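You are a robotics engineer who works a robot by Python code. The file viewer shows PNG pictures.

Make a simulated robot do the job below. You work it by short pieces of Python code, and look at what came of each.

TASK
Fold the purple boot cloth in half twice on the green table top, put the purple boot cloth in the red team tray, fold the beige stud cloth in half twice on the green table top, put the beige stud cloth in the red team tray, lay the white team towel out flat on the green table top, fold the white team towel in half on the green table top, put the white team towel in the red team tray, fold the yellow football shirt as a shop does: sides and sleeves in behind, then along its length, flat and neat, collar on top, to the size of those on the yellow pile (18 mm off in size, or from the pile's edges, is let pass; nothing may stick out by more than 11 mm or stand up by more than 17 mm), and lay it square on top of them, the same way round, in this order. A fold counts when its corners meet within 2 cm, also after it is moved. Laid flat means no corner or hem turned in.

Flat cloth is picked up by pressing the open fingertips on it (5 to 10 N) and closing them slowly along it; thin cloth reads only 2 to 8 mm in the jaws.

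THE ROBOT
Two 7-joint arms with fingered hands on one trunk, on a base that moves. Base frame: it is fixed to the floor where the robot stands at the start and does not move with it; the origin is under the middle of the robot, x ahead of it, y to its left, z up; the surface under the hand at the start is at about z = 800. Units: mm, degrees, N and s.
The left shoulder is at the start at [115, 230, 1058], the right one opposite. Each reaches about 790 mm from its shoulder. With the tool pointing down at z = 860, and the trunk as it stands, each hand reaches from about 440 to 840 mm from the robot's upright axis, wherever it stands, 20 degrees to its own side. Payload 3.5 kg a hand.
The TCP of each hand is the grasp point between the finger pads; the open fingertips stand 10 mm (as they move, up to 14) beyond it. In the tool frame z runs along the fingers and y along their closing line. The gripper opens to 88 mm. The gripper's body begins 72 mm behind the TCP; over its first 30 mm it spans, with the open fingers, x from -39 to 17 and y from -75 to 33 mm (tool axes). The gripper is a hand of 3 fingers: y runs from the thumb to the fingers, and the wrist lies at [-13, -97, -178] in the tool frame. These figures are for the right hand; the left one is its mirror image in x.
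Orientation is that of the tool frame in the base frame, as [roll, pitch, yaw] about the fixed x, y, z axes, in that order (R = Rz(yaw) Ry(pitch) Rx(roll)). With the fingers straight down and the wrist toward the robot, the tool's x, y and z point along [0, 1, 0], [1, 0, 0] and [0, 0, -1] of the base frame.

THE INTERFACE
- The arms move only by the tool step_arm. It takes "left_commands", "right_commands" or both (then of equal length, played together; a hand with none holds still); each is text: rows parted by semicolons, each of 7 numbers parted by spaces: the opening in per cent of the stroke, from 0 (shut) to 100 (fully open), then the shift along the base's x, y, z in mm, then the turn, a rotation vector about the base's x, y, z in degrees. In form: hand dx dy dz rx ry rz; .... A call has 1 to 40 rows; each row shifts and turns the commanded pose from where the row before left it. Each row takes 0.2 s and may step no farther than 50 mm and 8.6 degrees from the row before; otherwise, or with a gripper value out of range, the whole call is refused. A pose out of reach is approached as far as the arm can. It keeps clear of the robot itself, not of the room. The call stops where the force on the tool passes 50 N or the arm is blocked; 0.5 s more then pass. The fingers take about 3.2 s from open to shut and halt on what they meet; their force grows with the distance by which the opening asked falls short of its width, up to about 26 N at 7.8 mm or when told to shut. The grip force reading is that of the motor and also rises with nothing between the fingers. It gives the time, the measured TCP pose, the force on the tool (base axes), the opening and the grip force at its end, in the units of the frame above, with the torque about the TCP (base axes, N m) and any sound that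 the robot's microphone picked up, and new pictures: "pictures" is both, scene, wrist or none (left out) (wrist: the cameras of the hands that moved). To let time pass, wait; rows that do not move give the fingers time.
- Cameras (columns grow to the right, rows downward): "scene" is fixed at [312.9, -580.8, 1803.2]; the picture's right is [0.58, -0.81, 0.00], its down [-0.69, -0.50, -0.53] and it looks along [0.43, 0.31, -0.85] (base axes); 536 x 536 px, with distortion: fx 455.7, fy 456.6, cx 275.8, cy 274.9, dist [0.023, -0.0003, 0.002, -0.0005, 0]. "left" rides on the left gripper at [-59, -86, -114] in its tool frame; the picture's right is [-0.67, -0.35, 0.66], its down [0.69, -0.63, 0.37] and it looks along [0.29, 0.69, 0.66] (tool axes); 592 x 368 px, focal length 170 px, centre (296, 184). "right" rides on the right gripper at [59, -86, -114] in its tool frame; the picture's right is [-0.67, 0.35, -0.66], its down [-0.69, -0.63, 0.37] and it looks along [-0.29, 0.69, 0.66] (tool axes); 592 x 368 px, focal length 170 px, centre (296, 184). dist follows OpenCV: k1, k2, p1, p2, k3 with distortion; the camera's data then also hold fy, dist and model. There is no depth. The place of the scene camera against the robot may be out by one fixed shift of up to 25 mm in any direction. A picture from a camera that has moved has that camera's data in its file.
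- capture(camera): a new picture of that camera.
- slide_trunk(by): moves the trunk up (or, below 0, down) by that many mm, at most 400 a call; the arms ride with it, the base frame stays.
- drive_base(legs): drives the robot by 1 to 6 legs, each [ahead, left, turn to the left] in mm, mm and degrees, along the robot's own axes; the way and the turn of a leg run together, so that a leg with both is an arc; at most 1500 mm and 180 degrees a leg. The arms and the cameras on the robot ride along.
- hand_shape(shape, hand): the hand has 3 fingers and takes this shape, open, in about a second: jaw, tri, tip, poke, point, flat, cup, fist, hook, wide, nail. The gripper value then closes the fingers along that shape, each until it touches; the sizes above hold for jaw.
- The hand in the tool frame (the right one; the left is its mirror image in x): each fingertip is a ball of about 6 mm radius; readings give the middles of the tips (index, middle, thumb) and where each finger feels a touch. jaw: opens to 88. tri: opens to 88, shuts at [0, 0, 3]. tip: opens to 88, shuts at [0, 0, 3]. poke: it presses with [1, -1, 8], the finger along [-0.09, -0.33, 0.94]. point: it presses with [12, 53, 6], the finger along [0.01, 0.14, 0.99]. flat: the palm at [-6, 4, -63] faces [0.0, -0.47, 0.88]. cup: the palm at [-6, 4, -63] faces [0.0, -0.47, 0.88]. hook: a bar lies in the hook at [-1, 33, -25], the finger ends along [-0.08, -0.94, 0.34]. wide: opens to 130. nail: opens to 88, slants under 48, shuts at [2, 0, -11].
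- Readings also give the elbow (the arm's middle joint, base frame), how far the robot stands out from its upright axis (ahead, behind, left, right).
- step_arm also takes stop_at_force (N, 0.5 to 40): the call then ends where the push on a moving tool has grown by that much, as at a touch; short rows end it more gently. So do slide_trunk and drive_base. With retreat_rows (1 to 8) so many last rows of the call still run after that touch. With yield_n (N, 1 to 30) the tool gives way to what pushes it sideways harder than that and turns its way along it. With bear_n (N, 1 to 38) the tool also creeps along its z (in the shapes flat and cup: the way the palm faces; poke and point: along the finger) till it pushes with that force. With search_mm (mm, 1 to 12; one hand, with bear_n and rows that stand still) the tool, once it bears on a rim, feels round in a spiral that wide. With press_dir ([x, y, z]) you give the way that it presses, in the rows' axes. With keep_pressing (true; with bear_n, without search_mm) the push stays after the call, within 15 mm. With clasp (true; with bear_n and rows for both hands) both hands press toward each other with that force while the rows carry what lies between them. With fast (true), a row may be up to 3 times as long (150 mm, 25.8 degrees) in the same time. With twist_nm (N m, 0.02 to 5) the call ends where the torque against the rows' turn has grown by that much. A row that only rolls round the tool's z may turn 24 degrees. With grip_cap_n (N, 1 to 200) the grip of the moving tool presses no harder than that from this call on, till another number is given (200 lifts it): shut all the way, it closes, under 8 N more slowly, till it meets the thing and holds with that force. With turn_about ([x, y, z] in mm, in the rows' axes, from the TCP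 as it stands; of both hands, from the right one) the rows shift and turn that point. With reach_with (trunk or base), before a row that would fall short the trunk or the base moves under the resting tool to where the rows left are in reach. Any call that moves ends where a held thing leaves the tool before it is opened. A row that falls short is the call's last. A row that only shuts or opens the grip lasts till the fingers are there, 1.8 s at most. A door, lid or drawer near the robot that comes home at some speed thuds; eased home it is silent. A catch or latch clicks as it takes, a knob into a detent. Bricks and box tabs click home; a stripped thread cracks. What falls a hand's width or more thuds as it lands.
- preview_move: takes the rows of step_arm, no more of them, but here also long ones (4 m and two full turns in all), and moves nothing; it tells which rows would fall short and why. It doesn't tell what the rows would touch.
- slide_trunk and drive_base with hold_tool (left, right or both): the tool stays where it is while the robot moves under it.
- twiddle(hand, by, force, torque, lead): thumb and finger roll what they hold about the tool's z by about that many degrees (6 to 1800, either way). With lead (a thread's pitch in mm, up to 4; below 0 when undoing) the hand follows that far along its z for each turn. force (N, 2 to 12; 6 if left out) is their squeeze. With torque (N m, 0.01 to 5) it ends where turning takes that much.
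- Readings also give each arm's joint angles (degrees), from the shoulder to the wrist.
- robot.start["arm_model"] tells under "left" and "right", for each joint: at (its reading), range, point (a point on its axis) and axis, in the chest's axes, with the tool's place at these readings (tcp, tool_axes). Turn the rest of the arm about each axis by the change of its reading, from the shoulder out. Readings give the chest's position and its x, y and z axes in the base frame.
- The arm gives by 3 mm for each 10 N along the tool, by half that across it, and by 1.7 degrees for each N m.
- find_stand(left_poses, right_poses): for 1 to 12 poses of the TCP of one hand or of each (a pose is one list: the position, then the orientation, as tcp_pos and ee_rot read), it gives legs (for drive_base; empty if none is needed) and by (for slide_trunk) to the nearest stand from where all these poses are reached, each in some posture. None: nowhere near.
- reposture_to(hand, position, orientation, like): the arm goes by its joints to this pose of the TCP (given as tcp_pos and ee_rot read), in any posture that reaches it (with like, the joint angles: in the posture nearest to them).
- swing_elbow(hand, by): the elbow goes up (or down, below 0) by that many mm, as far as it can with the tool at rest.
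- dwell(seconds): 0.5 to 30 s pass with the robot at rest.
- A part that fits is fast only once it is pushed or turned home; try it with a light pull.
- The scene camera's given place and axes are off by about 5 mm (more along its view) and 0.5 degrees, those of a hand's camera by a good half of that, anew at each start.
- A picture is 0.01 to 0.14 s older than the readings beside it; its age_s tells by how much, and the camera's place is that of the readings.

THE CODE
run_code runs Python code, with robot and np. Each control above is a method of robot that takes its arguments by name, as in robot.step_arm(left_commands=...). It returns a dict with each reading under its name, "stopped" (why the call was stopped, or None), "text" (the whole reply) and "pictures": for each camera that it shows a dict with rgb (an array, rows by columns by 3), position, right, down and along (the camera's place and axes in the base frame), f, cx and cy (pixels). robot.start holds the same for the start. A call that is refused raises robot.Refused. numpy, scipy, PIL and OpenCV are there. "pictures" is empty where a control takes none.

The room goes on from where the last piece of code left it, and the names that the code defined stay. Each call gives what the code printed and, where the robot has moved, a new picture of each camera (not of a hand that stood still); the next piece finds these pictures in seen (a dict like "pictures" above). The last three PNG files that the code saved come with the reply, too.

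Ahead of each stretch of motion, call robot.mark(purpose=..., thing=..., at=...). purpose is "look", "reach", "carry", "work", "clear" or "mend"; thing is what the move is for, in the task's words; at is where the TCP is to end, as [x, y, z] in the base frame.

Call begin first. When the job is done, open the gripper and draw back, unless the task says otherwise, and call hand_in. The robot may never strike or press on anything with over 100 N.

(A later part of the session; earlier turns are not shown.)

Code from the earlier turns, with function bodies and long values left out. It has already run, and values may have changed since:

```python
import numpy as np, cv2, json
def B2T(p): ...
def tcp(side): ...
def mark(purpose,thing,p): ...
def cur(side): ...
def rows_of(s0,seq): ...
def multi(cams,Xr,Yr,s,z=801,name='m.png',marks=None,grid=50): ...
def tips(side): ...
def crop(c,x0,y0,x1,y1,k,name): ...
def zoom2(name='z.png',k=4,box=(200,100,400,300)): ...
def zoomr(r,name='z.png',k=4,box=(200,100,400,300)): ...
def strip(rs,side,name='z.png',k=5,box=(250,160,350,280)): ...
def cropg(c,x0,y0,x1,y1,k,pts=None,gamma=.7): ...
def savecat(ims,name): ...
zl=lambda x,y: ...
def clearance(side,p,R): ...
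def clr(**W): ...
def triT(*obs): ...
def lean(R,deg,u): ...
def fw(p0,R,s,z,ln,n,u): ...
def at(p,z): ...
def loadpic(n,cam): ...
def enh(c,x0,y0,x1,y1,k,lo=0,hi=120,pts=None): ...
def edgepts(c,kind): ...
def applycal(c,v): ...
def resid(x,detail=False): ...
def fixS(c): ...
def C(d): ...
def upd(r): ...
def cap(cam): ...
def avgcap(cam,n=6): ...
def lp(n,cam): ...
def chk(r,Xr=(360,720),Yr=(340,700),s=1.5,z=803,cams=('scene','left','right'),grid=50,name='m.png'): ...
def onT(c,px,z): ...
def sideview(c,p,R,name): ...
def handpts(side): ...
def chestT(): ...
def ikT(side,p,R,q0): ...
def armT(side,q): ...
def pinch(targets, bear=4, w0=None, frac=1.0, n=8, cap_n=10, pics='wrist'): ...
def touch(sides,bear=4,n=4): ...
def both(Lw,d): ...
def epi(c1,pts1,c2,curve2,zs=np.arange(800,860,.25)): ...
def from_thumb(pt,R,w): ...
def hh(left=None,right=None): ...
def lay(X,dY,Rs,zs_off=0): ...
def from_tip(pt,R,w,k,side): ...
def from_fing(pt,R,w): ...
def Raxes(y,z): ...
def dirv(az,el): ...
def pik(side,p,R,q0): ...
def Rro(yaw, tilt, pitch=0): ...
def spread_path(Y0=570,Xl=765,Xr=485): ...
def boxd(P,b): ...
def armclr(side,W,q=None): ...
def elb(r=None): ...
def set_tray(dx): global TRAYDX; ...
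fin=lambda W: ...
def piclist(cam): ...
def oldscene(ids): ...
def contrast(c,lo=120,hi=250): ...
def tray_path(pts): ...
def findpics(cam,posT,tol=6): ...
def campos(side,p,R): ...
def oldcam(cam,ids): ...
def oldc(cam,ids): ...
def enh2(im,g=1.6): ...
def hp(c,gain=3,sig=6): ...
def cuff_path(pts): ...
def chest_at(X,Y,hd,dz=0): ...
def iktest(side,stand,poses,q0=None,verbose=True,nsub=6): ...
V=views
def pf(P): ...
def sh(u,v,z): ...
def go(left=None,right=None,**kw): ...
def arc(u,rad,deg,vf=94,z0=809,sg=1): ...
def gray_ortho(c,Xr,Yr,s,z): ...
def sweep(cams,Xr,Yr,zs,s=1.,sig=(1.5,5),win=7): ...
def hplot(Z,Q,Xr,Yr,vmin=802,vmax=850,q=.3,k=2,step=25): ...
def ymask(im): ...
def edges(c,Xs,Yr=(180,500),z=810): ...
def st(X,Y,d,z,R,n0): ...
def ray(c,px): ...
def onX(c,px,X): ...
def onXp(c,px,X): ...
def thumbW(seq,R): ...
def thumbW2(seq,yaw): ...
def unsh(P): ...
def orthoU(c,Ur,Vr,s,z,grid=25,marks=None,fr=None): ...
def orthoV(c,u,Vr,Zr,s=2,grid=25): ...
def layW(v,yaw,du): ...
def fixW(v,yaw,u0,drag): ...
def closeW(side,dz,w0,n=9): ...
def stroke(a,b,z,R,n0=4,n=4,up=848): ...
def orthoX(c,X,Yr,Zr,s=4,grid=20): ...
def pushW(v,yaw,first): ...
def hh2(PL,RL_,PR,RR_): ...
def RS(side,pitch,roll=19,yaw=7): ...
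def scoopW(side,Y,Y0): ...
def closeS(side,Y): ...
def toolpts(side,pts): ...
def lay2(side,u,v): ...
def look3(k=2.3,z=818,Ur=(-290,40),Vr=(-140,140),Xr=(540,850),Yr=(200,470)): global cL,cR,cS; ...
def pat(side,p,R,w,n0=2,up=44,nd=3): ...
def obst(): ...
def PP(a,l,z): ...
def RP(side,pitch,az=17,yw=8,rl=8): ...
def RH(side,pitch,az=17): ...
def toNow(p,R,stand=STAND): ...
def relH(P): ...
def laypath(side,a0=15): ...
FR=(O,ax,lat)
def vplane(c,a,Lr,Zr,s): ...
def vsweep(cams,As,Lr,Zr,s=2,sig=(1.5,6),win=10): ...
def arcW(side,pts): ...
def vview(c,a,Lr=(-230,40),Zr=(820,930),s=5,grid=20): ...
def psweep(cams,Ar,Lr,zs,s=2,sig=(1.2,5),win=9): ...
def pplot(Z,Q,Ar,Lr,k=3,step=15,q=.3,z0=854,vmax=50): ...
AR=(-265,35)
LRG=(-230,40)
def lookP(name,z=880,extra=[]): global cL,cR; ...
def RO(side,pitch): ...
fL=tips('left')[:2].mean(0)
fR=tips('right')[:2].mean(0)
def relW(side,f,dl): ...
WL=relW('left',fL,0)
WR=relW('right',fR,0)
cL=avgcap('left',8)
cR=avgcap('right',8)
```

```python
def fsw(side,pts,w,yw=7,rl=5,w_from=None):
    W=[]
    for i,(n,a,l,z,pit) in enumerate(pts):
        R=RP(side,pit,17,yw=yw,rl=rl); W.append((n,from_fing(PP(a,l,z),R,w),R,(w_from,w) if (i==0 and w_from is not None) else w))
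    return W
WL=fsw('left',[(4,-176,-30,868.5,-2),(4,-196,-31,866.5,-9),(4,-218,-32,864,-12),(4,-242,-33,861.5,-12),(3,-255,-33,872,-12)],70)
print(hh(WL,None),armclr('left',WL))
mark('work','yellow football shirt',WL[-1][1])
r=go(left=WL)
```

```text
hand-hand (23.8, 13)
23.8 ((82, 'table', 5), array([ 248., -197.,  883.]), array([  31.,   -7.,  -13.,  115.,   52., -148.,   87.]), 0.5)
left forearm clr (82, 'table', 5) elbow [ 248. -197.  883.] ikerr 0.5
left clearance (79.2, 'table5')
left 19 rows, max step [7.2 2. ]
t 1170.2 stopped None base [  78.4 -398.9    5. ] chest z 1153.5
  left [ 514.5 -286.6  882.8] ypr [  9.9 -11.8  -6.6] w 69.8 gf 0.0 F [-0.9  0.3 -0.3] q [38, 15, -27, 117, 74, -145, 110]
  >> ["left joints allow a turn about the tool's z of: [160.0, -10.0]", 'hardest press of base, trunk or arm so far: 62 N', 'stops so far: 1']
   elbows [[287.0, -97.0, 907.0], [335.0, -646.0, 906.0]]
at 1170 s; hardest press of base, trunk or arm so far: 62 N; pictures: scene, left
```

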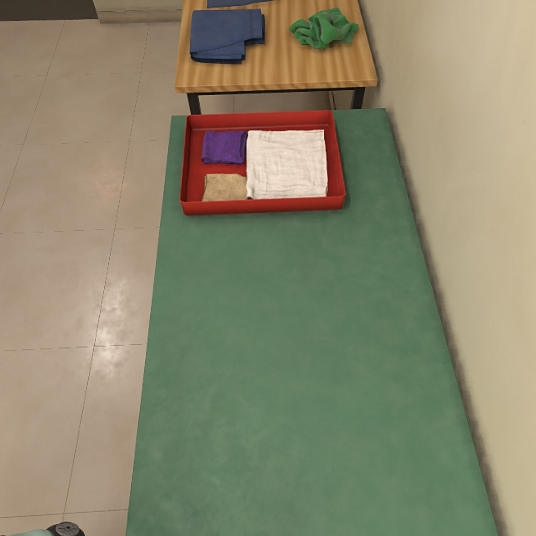

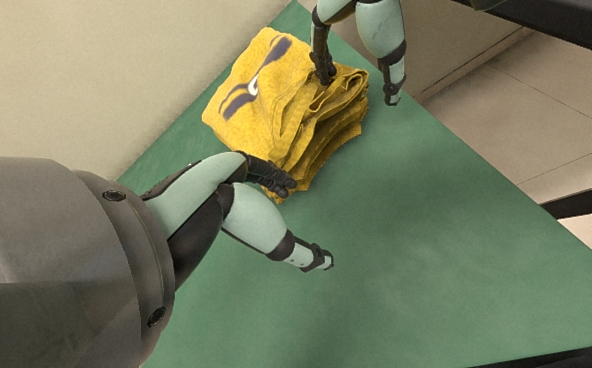

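```python
cL=avgcap('left',8); cR=avgcap('right',8); V['swL']=(cL,cR,tcp('left'),tcp('right'))
savecat([orthoU(c,AR,LRG,3,872,fr=FR) for c in (cL,cR)],'b2.png')
savecat([cropg(cL,220,40,440,260,4,gamma=1.),cropg(cR,140,60,360,280,4,gamma=.9)],'c2.png')
```

```text
at 1170 s; hardest press of base, trunk or arm so far: 62 N; pictures: b2.png, c2.png
```

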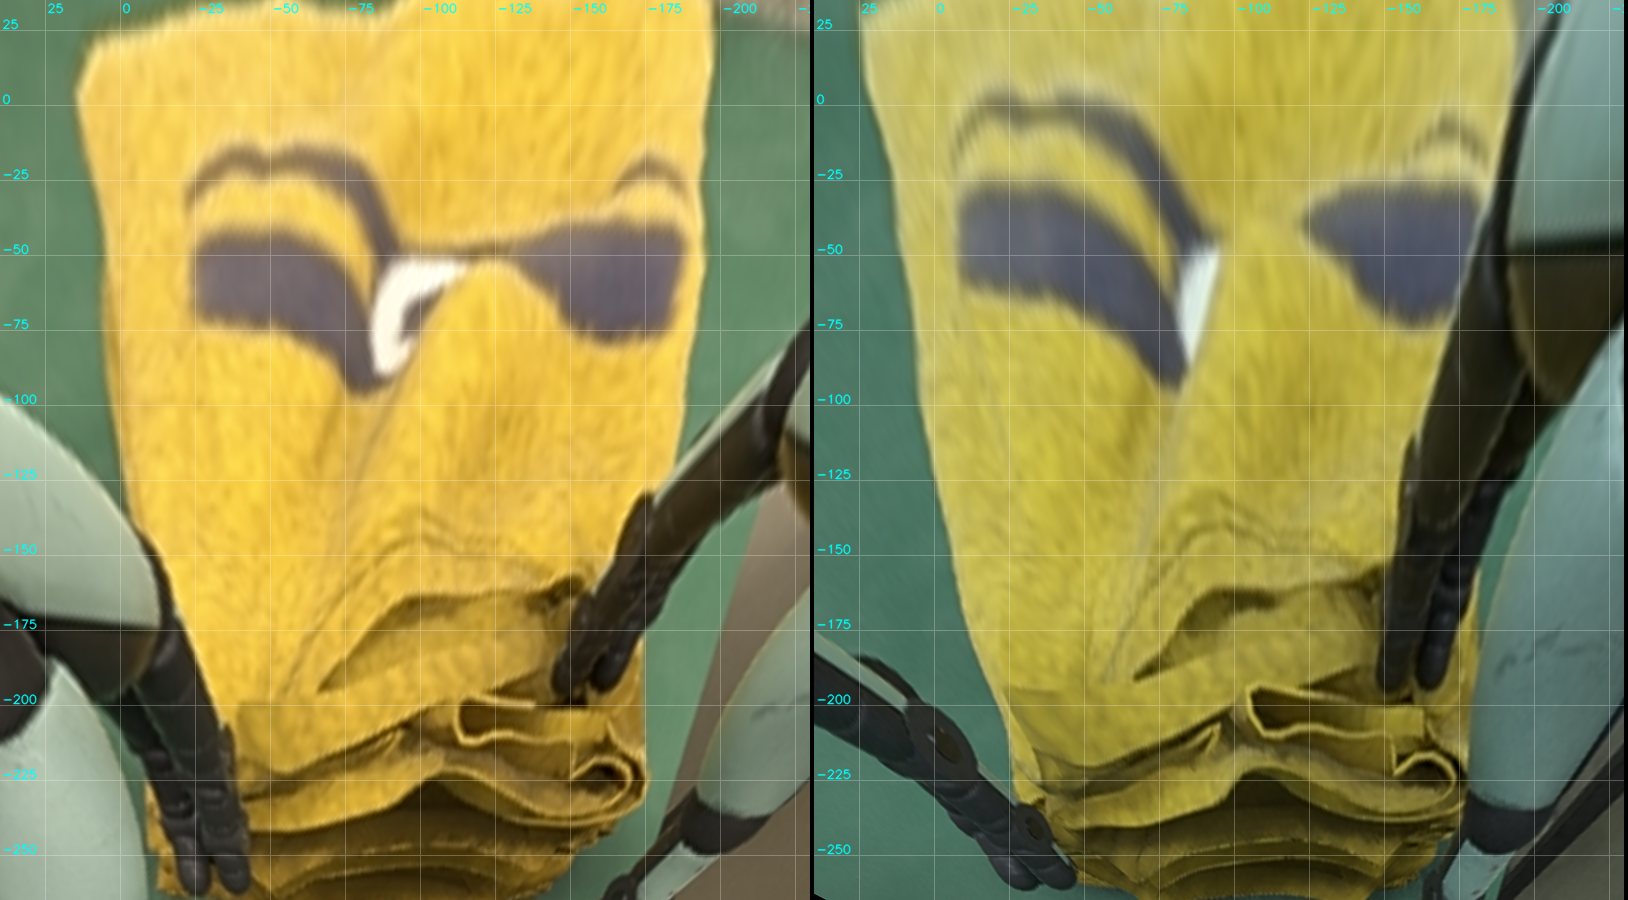

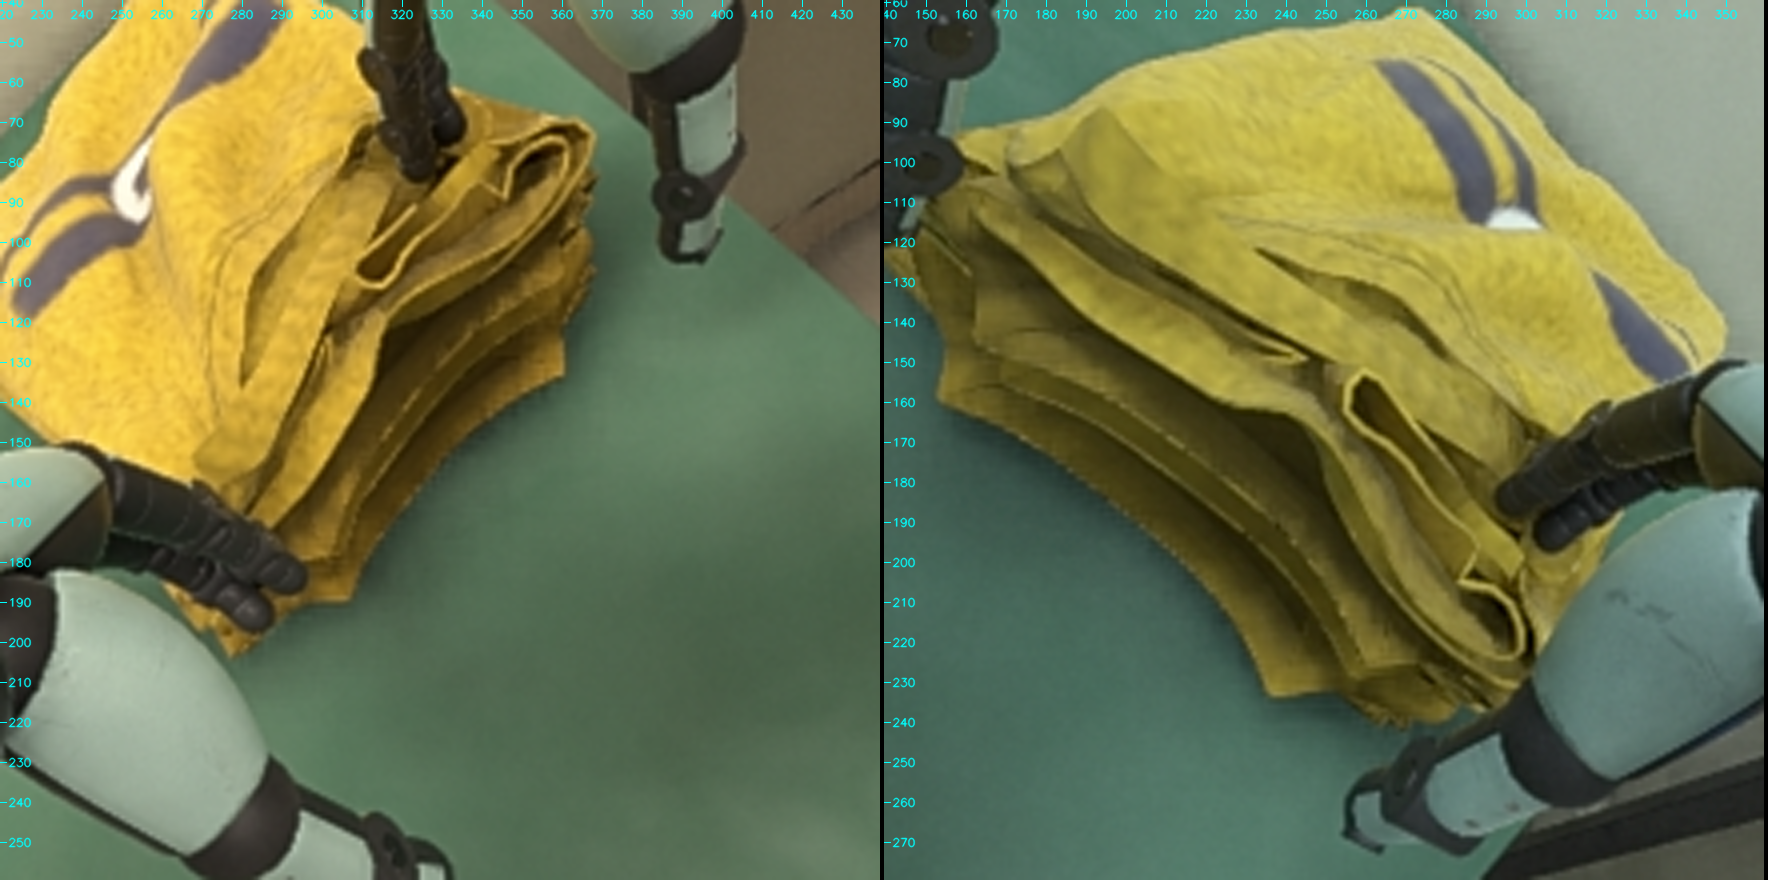

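```python
RLs=RP('left',-6,17,yw=9,rl=10); RRs=RP('right',-6,17,yw=9,rl=10)
pl=tcp('left')[0]; pr=tcp('right')[0]
WL=[(4,pl+[4,1,32],None,(70,55)),(8,from_fing(PP(-185,-36,912),RLs,36),RLs,(55,36))]
WR=[(4,pr+[0,0,38],RP('right',2,17,yw=8,rl=8),70),(8,from_fing(PP(-150,-152,912),RRs,36),RRs,(70,36))]
print(hh(WL,WR))
mark('work','yellow football shirt',WL[-1][1])
r=go(left=WL,right=WR)
```

```text
hand-hand (31.0, 8)
31.0
left forearm clr (85, 'table', 2) elbow [324. -86. 939.] ikerr 0.8
right forearm clr (64, 'table', 0) elbow [ 406. -600.  975.] ikerr 0.7
left clearance (93.7, 'table5')
right clearance (89.7, 'table5')
left 12 rows, max step [14.8  0.9]
right 12 rows, max step [12.9  1.2]
t 1173.1 stopped None base [  78.4 -398.9    5. ] chest z 1153.9
  left [ 597.8 -265.3  917.9] ypr [  8.   -6.3 -11.2] w 34.3 gf 0.1 F [-0.2  1.2  1.2] q [47, 21, -23, 106, 67, -123, 93]
  right [ 667.3 -373.9  917.6] ypr [26.  -6.  10.9] w 34.7 gf 0.1 F [ 0.5 -1.6  0.4] q [58, 12, -18, 81, 65, -106, 54]
  >> ["left joints allow a turn about the tool's z of: [160.0, -30.0]", "right joints allow a turn about the tool's z of: [100.0, -80.0]", 'hardest press of base, trunk or arm so far: 62 N', 'stops so far: 1']
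   elbows [[328.0, -70.0, 949.0], [410.0, -614.0, 980.0]]
at 1173 s; hardest press of base, trunk or arm so far: 62 N; pictures: scene, right, left
```

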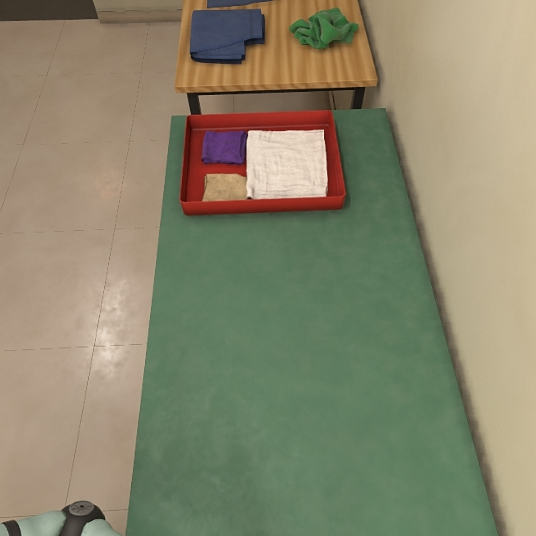

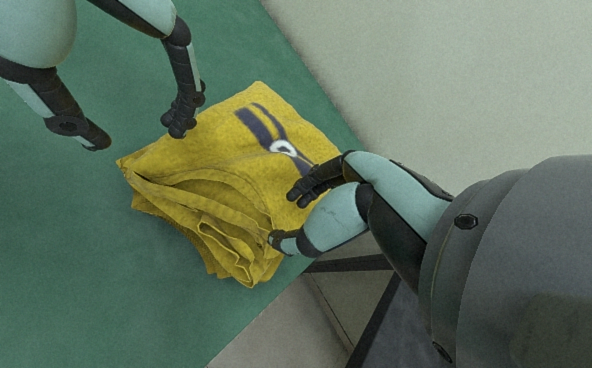

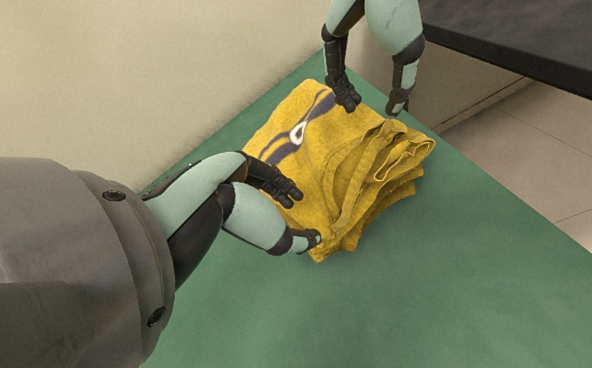

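```python
Z,Q=lookP('hov1',875)
```

```text
at 1173 s; hardest press of base, trunk or arm so far: 62 N; pictures: b2.png, c2.png
```

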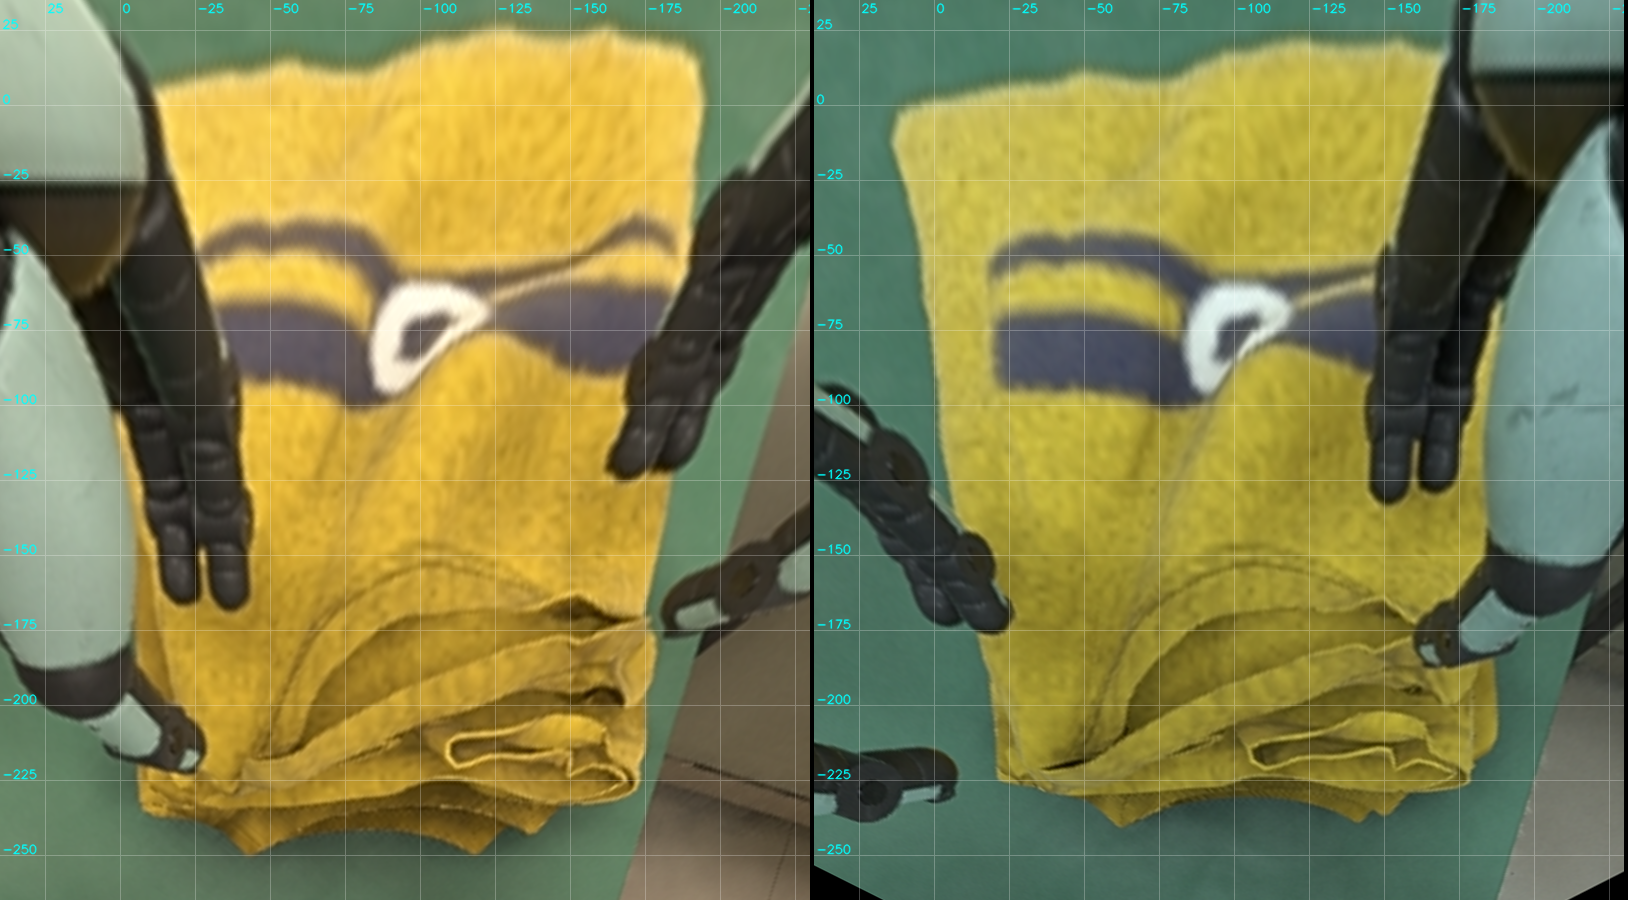

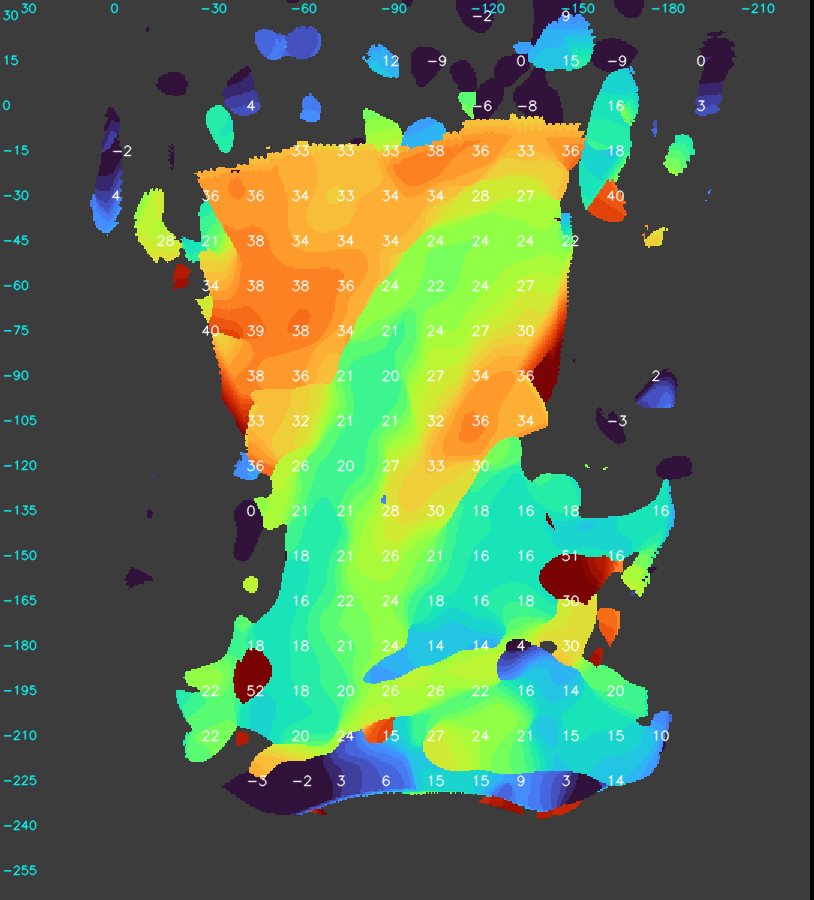

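```python
savecat([cropg(cL,295,105,445,270,6,gamma=1.),cropg(cR,105,125,295,295,5,gamma=.9)],'c2.png')
savecat([orthoU(c,(-260,-120),(-215,25),4,865,fr=FR) for c in (cL,cR)],'b2.png')
for c in (cL,cR): print(pf(B2T(c['position'])),c['position'][2])
```

```text
(-285.4, -56.0) 1047.9820140826432
(-248.1, -133.7) 1047.8221181815406
at 1173 s; hardest press of base, trunk or arm so far: 62 N; pictures: c2.png, b2.png
```

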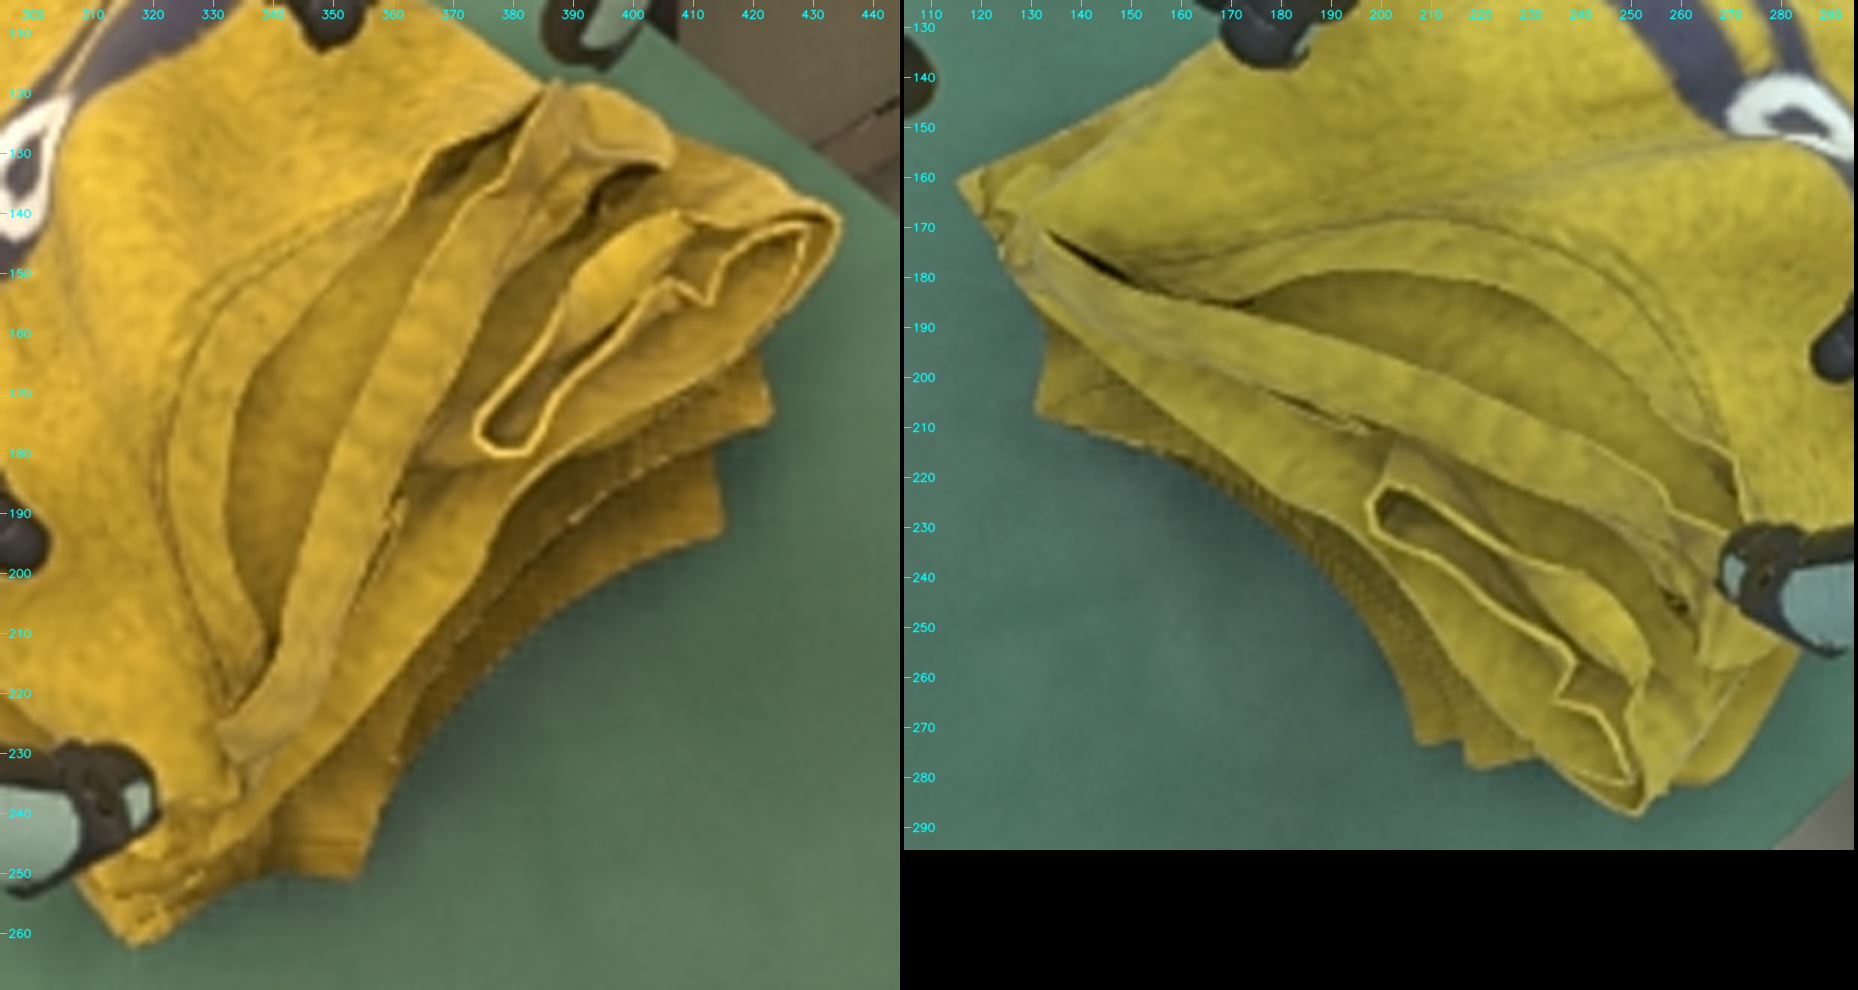

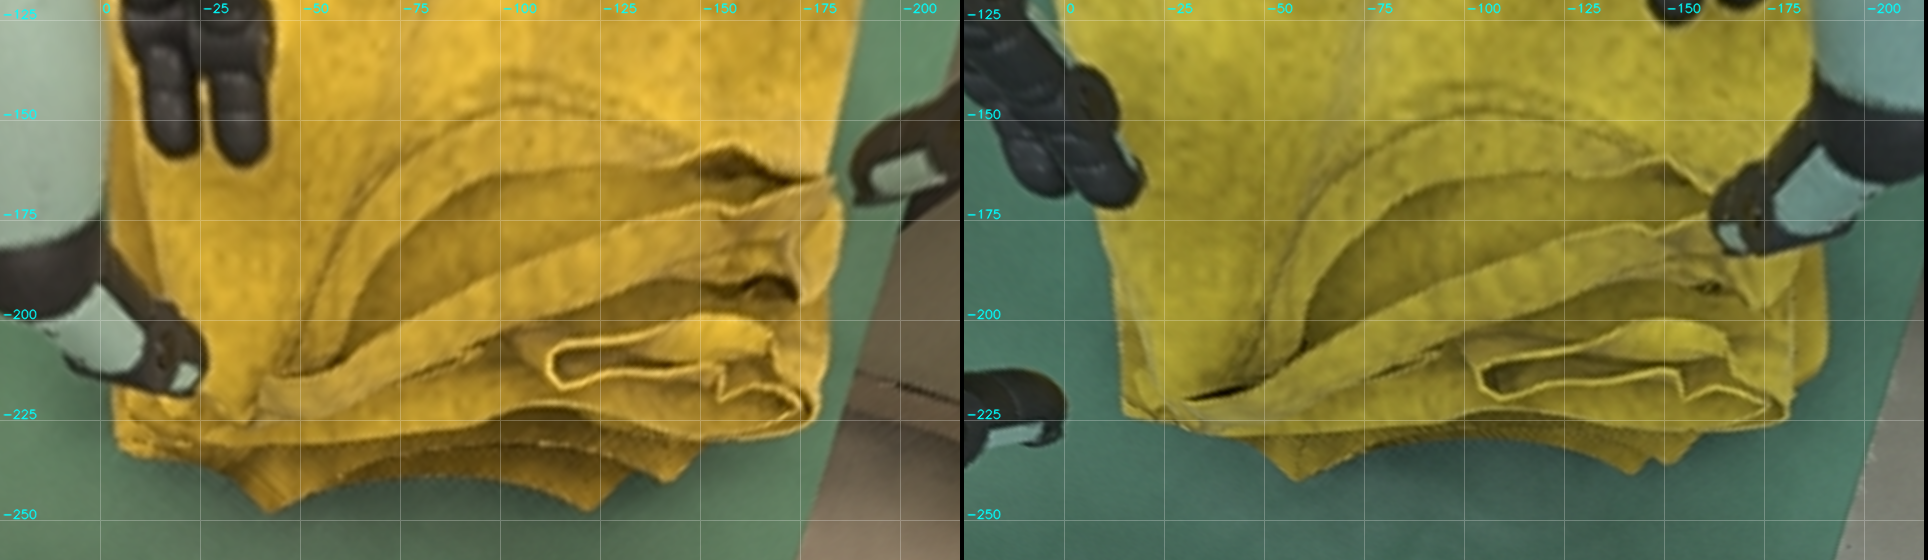

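```python
print([ (pf(P),P[2],res) for P,res in (triT((cL,(331,225)),(cR,(133,171))),triT((cL,(374,177)),(cR,(197,226))),triT((cL,(434,141)),(cR,(252,287))))])
WL=fsw('left',[(3,-196,-46,892,-6),(3,-199,-45,871,-6),(4,-220,-40,865,-6),(4,-244,-35,860.5,-6),(3,-252,-34,890,-6)],36,yw=9,rl=8)
WR=fsw('right',[(3,-148,-154,890,-10),(3,-149,-155,869,-10),(11,-149,-155,869,-10)],36,yw=9,rl=8)
print(hh(WL,WR),armclr('left',WL))
r=go(left=WL,right=WR)
```

```text
[((-223.7, -44.2), 889.5, [[0.2, 0.1], [0.1, -0.2]]), ((-219.4, -107.1), 886.7, [[2.4, 0.5], [1.1, -2.6]]), ((-222.7, -182.7), 858.7, [[0.3, 0.0], [0.1, -0.3]])]
hand-hand (33.2, 1)
33.2 ((89, 'table', 16), array([293., -77., 915.]), array([  39.,   19.,  -28.,  117.,   65., -132.,  102.]), 0.5)
left forearm clr (89, 'table', 16) elbow [293. -77. 915.] ikerr 0.5
right forearm clr (129, 'table', 16) elbow [ 409. -607.  978.] ikerr 0.3
left clearance (75.9, 'table5')
right clearance (83.4, 'table5')
left 17 rows, max step [14.5  0.8]
right 17 rows, max step [8.6 1.4]
t 1177.0 stopped None base [  78.4 -398.9    5. ] chest z 1154.3
  left [ 533.4 -282.6  896. ] ypr [ 8.  -5.9 -8.7] w 36.7 gf 0.0 F [1.3 1.3 0.6] q [39, 18, -28, 118, 66, -134, 102]
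  right [ 670.3 -376.4  876.6] ypr [ 25.9 -10.2   9.4] w 36.7 gf 0.0 F [ 0.1 -0.1  2.8] q [58, 14, -24, 73, 66, -100, 51]
  >> ["left joints allow a turn about the tool's z of: [170.0, -20.0]", "right joints allow a turn about the tool's z of: [80.0, -60.0]", 'hardest press of base, trunk or arm so far: 62 N', 'stops so far: 1']
   elbows [[291.0, -79.0, 915.0], [414.0, -617.0, 985.0]]
at 1177 s; hardest press of base, trunk or arm so far: 62 N; pictures: scene, right, left
```

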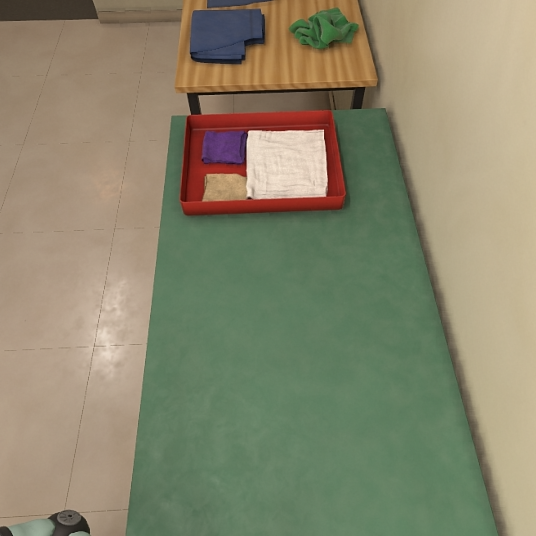

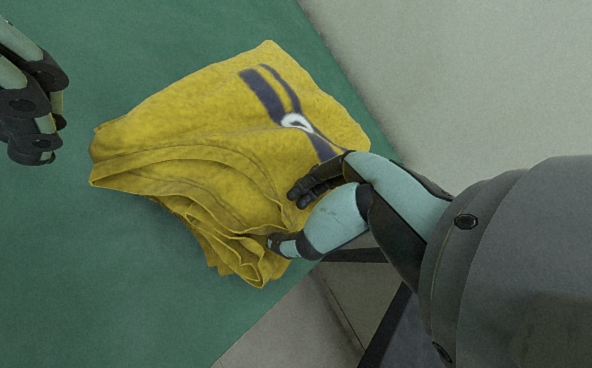

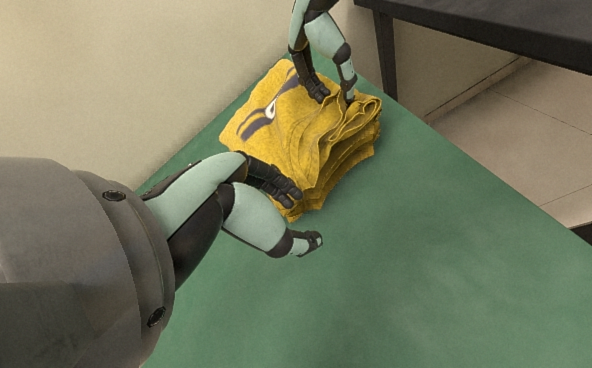

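```python
cL=avgcap('left',8); cR=avgcap('right',8); V['swL2']=(cL,cR,tcp('left'),tcp('right'))
savecat([orthoU(c,AR,LRG,3,875,fr=FR) for c in (cL,cR)],'b2.png')
savecat([cropg(cL,260,70,400,230,6,gamma=1.),cropg(cR,80,100,310,300,4,gamma=.9)],'c2.png')
```

```text
at 1177 s; hardest press of base, trunk or arm so far: 62 N; pictures: b2.png, c2.png
```

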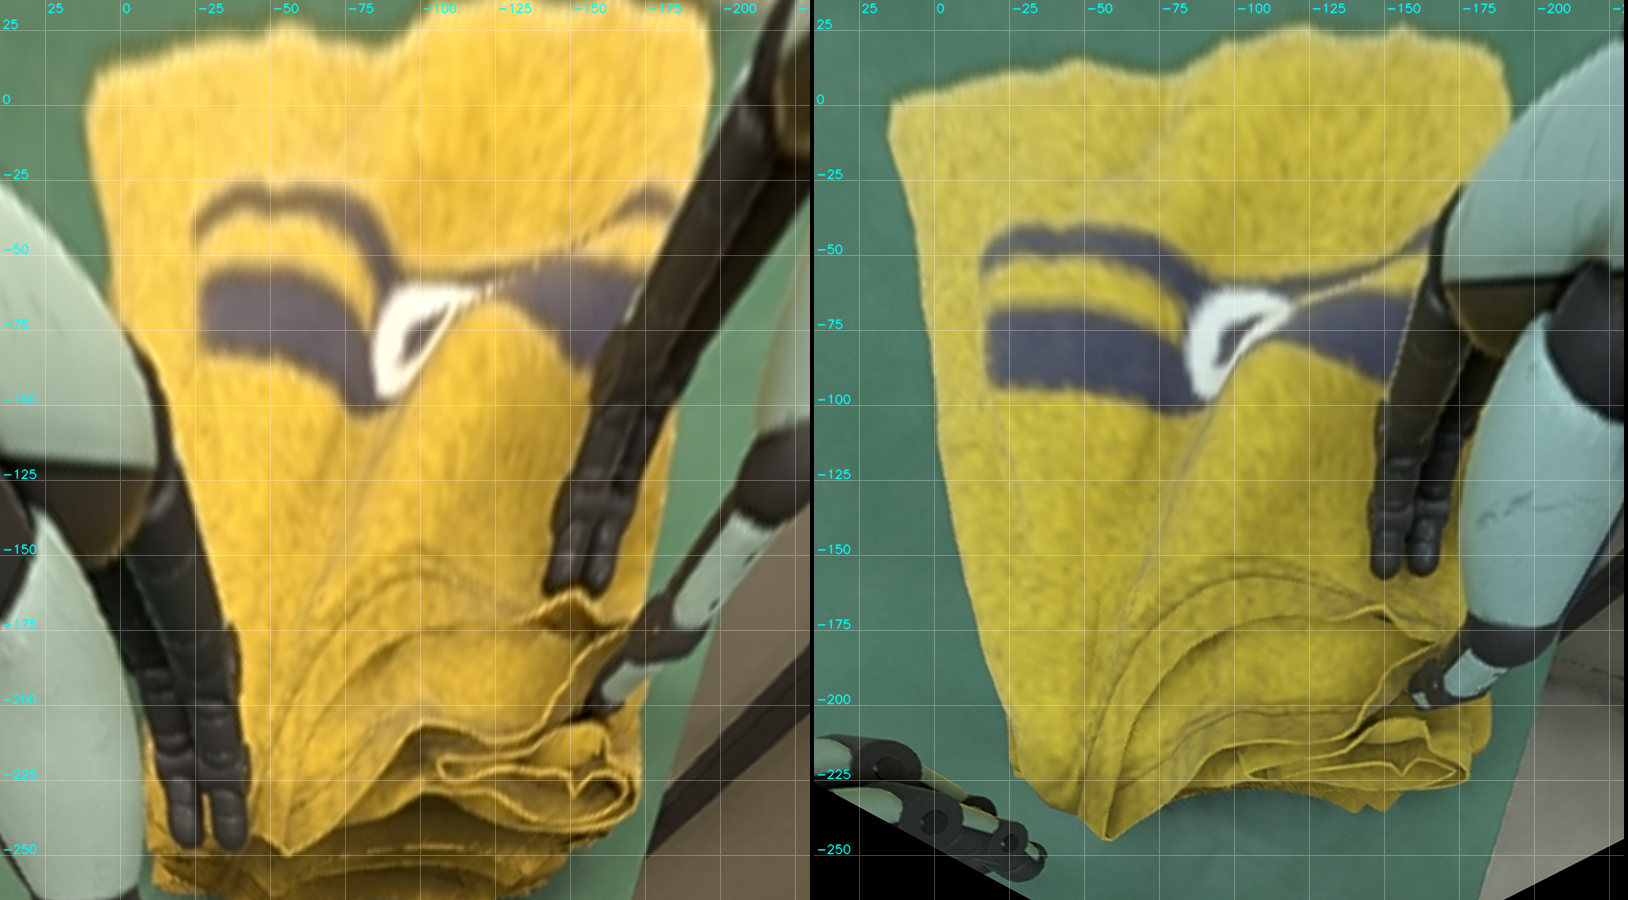

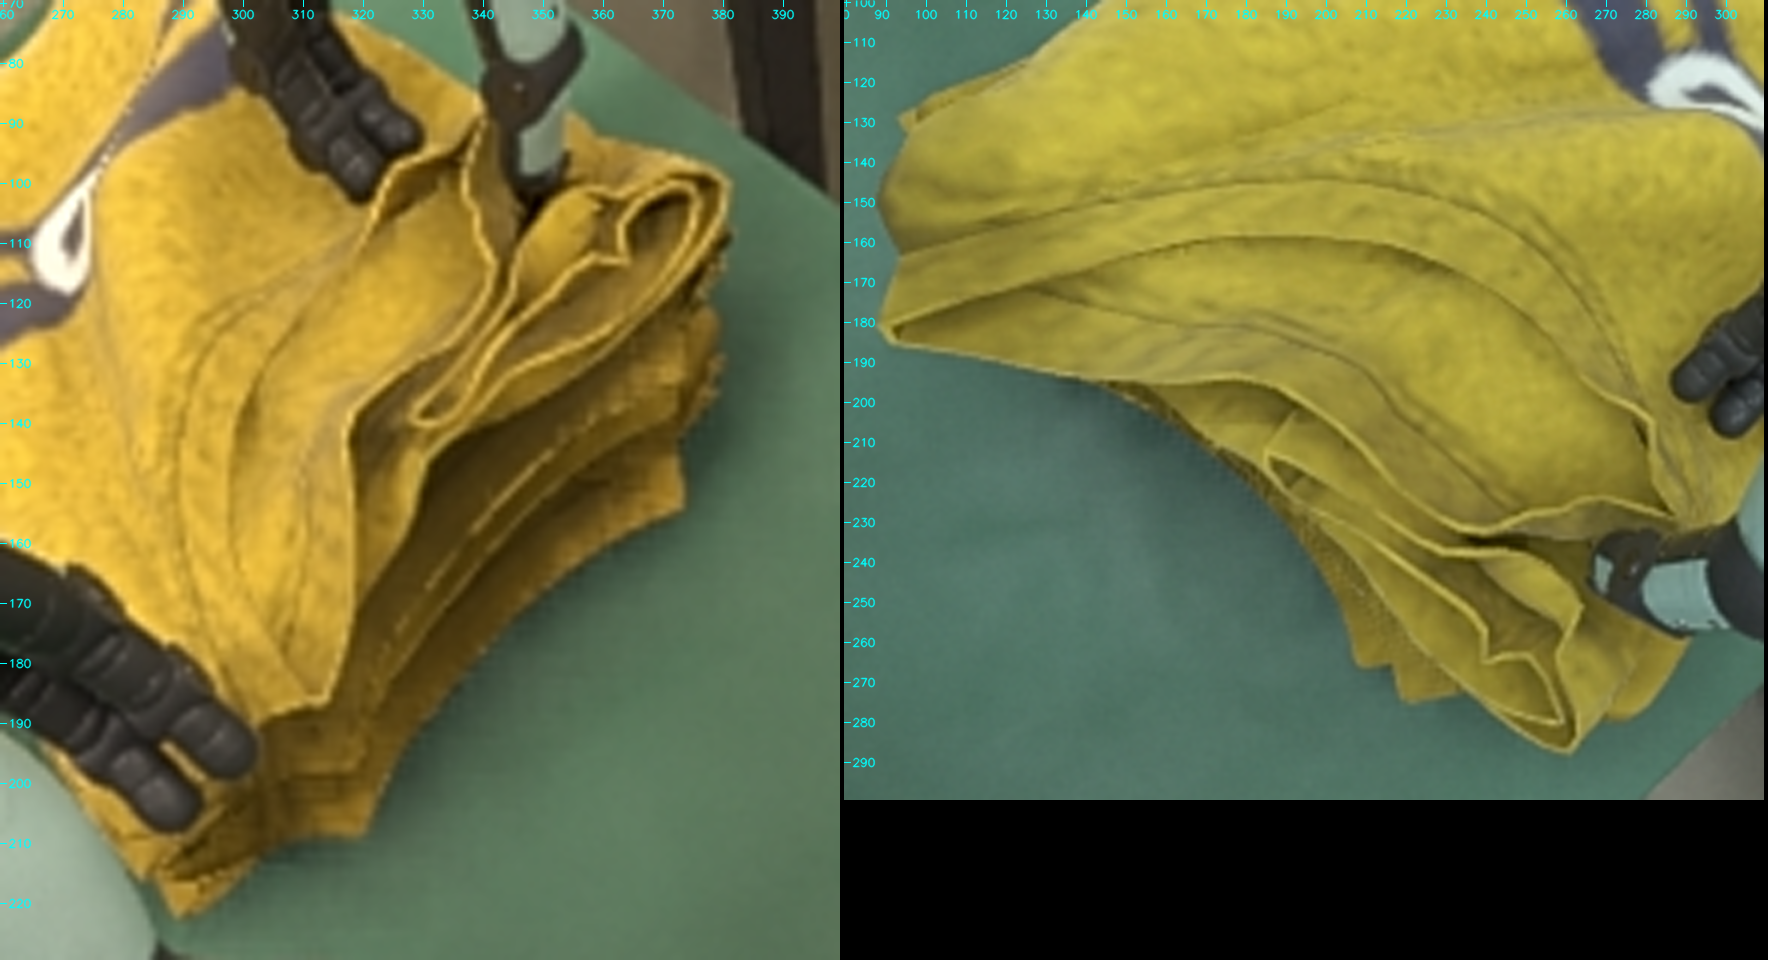

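```python
RLp=RP('left',0,17,yw=8,rl=7)
WL=[(3,PP(-240,-34,915),None,36),(7,PP(-88,-38,915),RLp,36),(4,PP(-86,-38,869.5),RLp,36),(19,None,None,36)]
WR=[(14,None,None,36)]+fsw('right',[(4,-172,-158,868,-8),(4,-198,-162,866,-6),(4,-222,-165,863.5,-6),(4,-248,-166,860.5,-6),(3,-255,-166,892,-6)],36,yw=9,rl=8)
print(hh(WL,WR),armclr('left',WL),armclr('right',WR))
mark('work','yellow football shirt',WR[-1][1])
r=go(left=WL,right=WR)
```

```text
hand-hand (21.3, 6)
21.3 ((90, 'table', 0), array([366., -87., 987.]), array([ 57.,  20., -28.,  72.,  47., -87.,  68.]), 0.7) ((76, 'table', 29), array([ 362., -680.,  933.]), array([  42.,   21.,  -24.,  108.,   71., -115.,   68.]), 0.7)
left forearm clr (90, 'table', 0) elbow [366. -87. 987.] ikerr 0.7
right forearm clr (76, 'table', 29) elbow [ 362. -680.  933.] ikerr 0.7
left clearance (83.1, 'table5')
right clearance (75.9, 'table5')
left 33 rows, max step [28.8  0.9]
right 33 rows, max step [15.4  0.6]
t 1184.1 stopped None base [  78.4 -398.9    5. ] chest z 1154.3
  left [ 716.7 -236.2  869.9] ypr [ 9.1  0.1 -6.9] w 36.3 gf 0.0 F [0.4 1.  1.5] q [57, 20, -28, 74, 47, -89, 69]
  right [ 571.3 -418.3  897.1] ypr [26.2 -5.8  9.1] w 36.3 gf 0.0 F [ 0.9 -0.3  1.6] q [43, 22, -25, 109, 72, -115, 69]
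  >> ["left joints allow a turn about the tool's z of: [80.0, -70.0]", "right joints allow a turn about the tool's z of: [40.0, -130.0]", 'hardest press of base, trunk or arm so far: 62 N', 'stops so far: 1']
   elbows [[364.0, -87.0, 985.0], [363.0, -683.0, 934.0]]
at 1184 s; hardest press of base, trunk or arm so far: 62 N; pictures: scene, right, left
```

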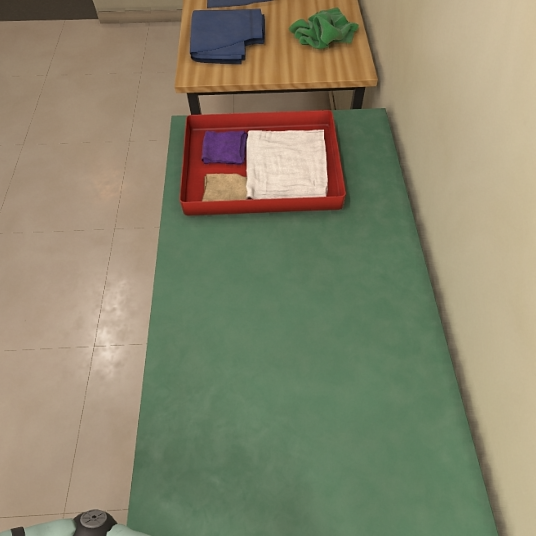

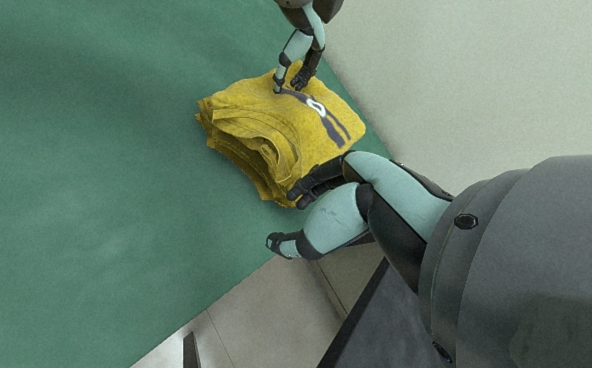

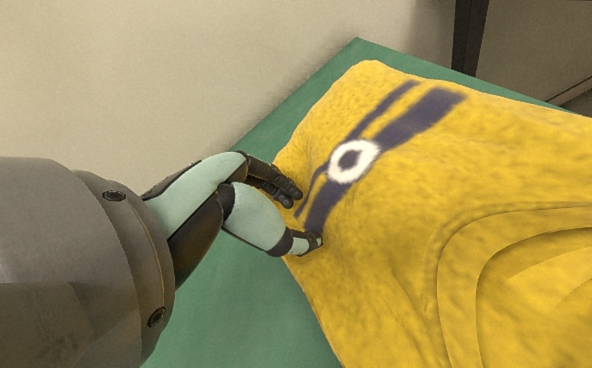

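```python
cL=avgcap('left',8); cR=avgcap('right',8); V['swR']=(cL,cR,tcp('left'),tcp('right'))
savecat([orthoU(c,AR,LRG,3,872,fr=FR) for c in (cL,cR)],'b2.png')
savecat([cropg(cL,280,90,592,368,3,gamma=1.),cropg(cR,170,60,370,260,4,gamma=.9)],'c2.png')
```

```text
at 1184 s; hardest press of base, trunk or arm so far: 62 N; pictures: b2.png, c2.png
```

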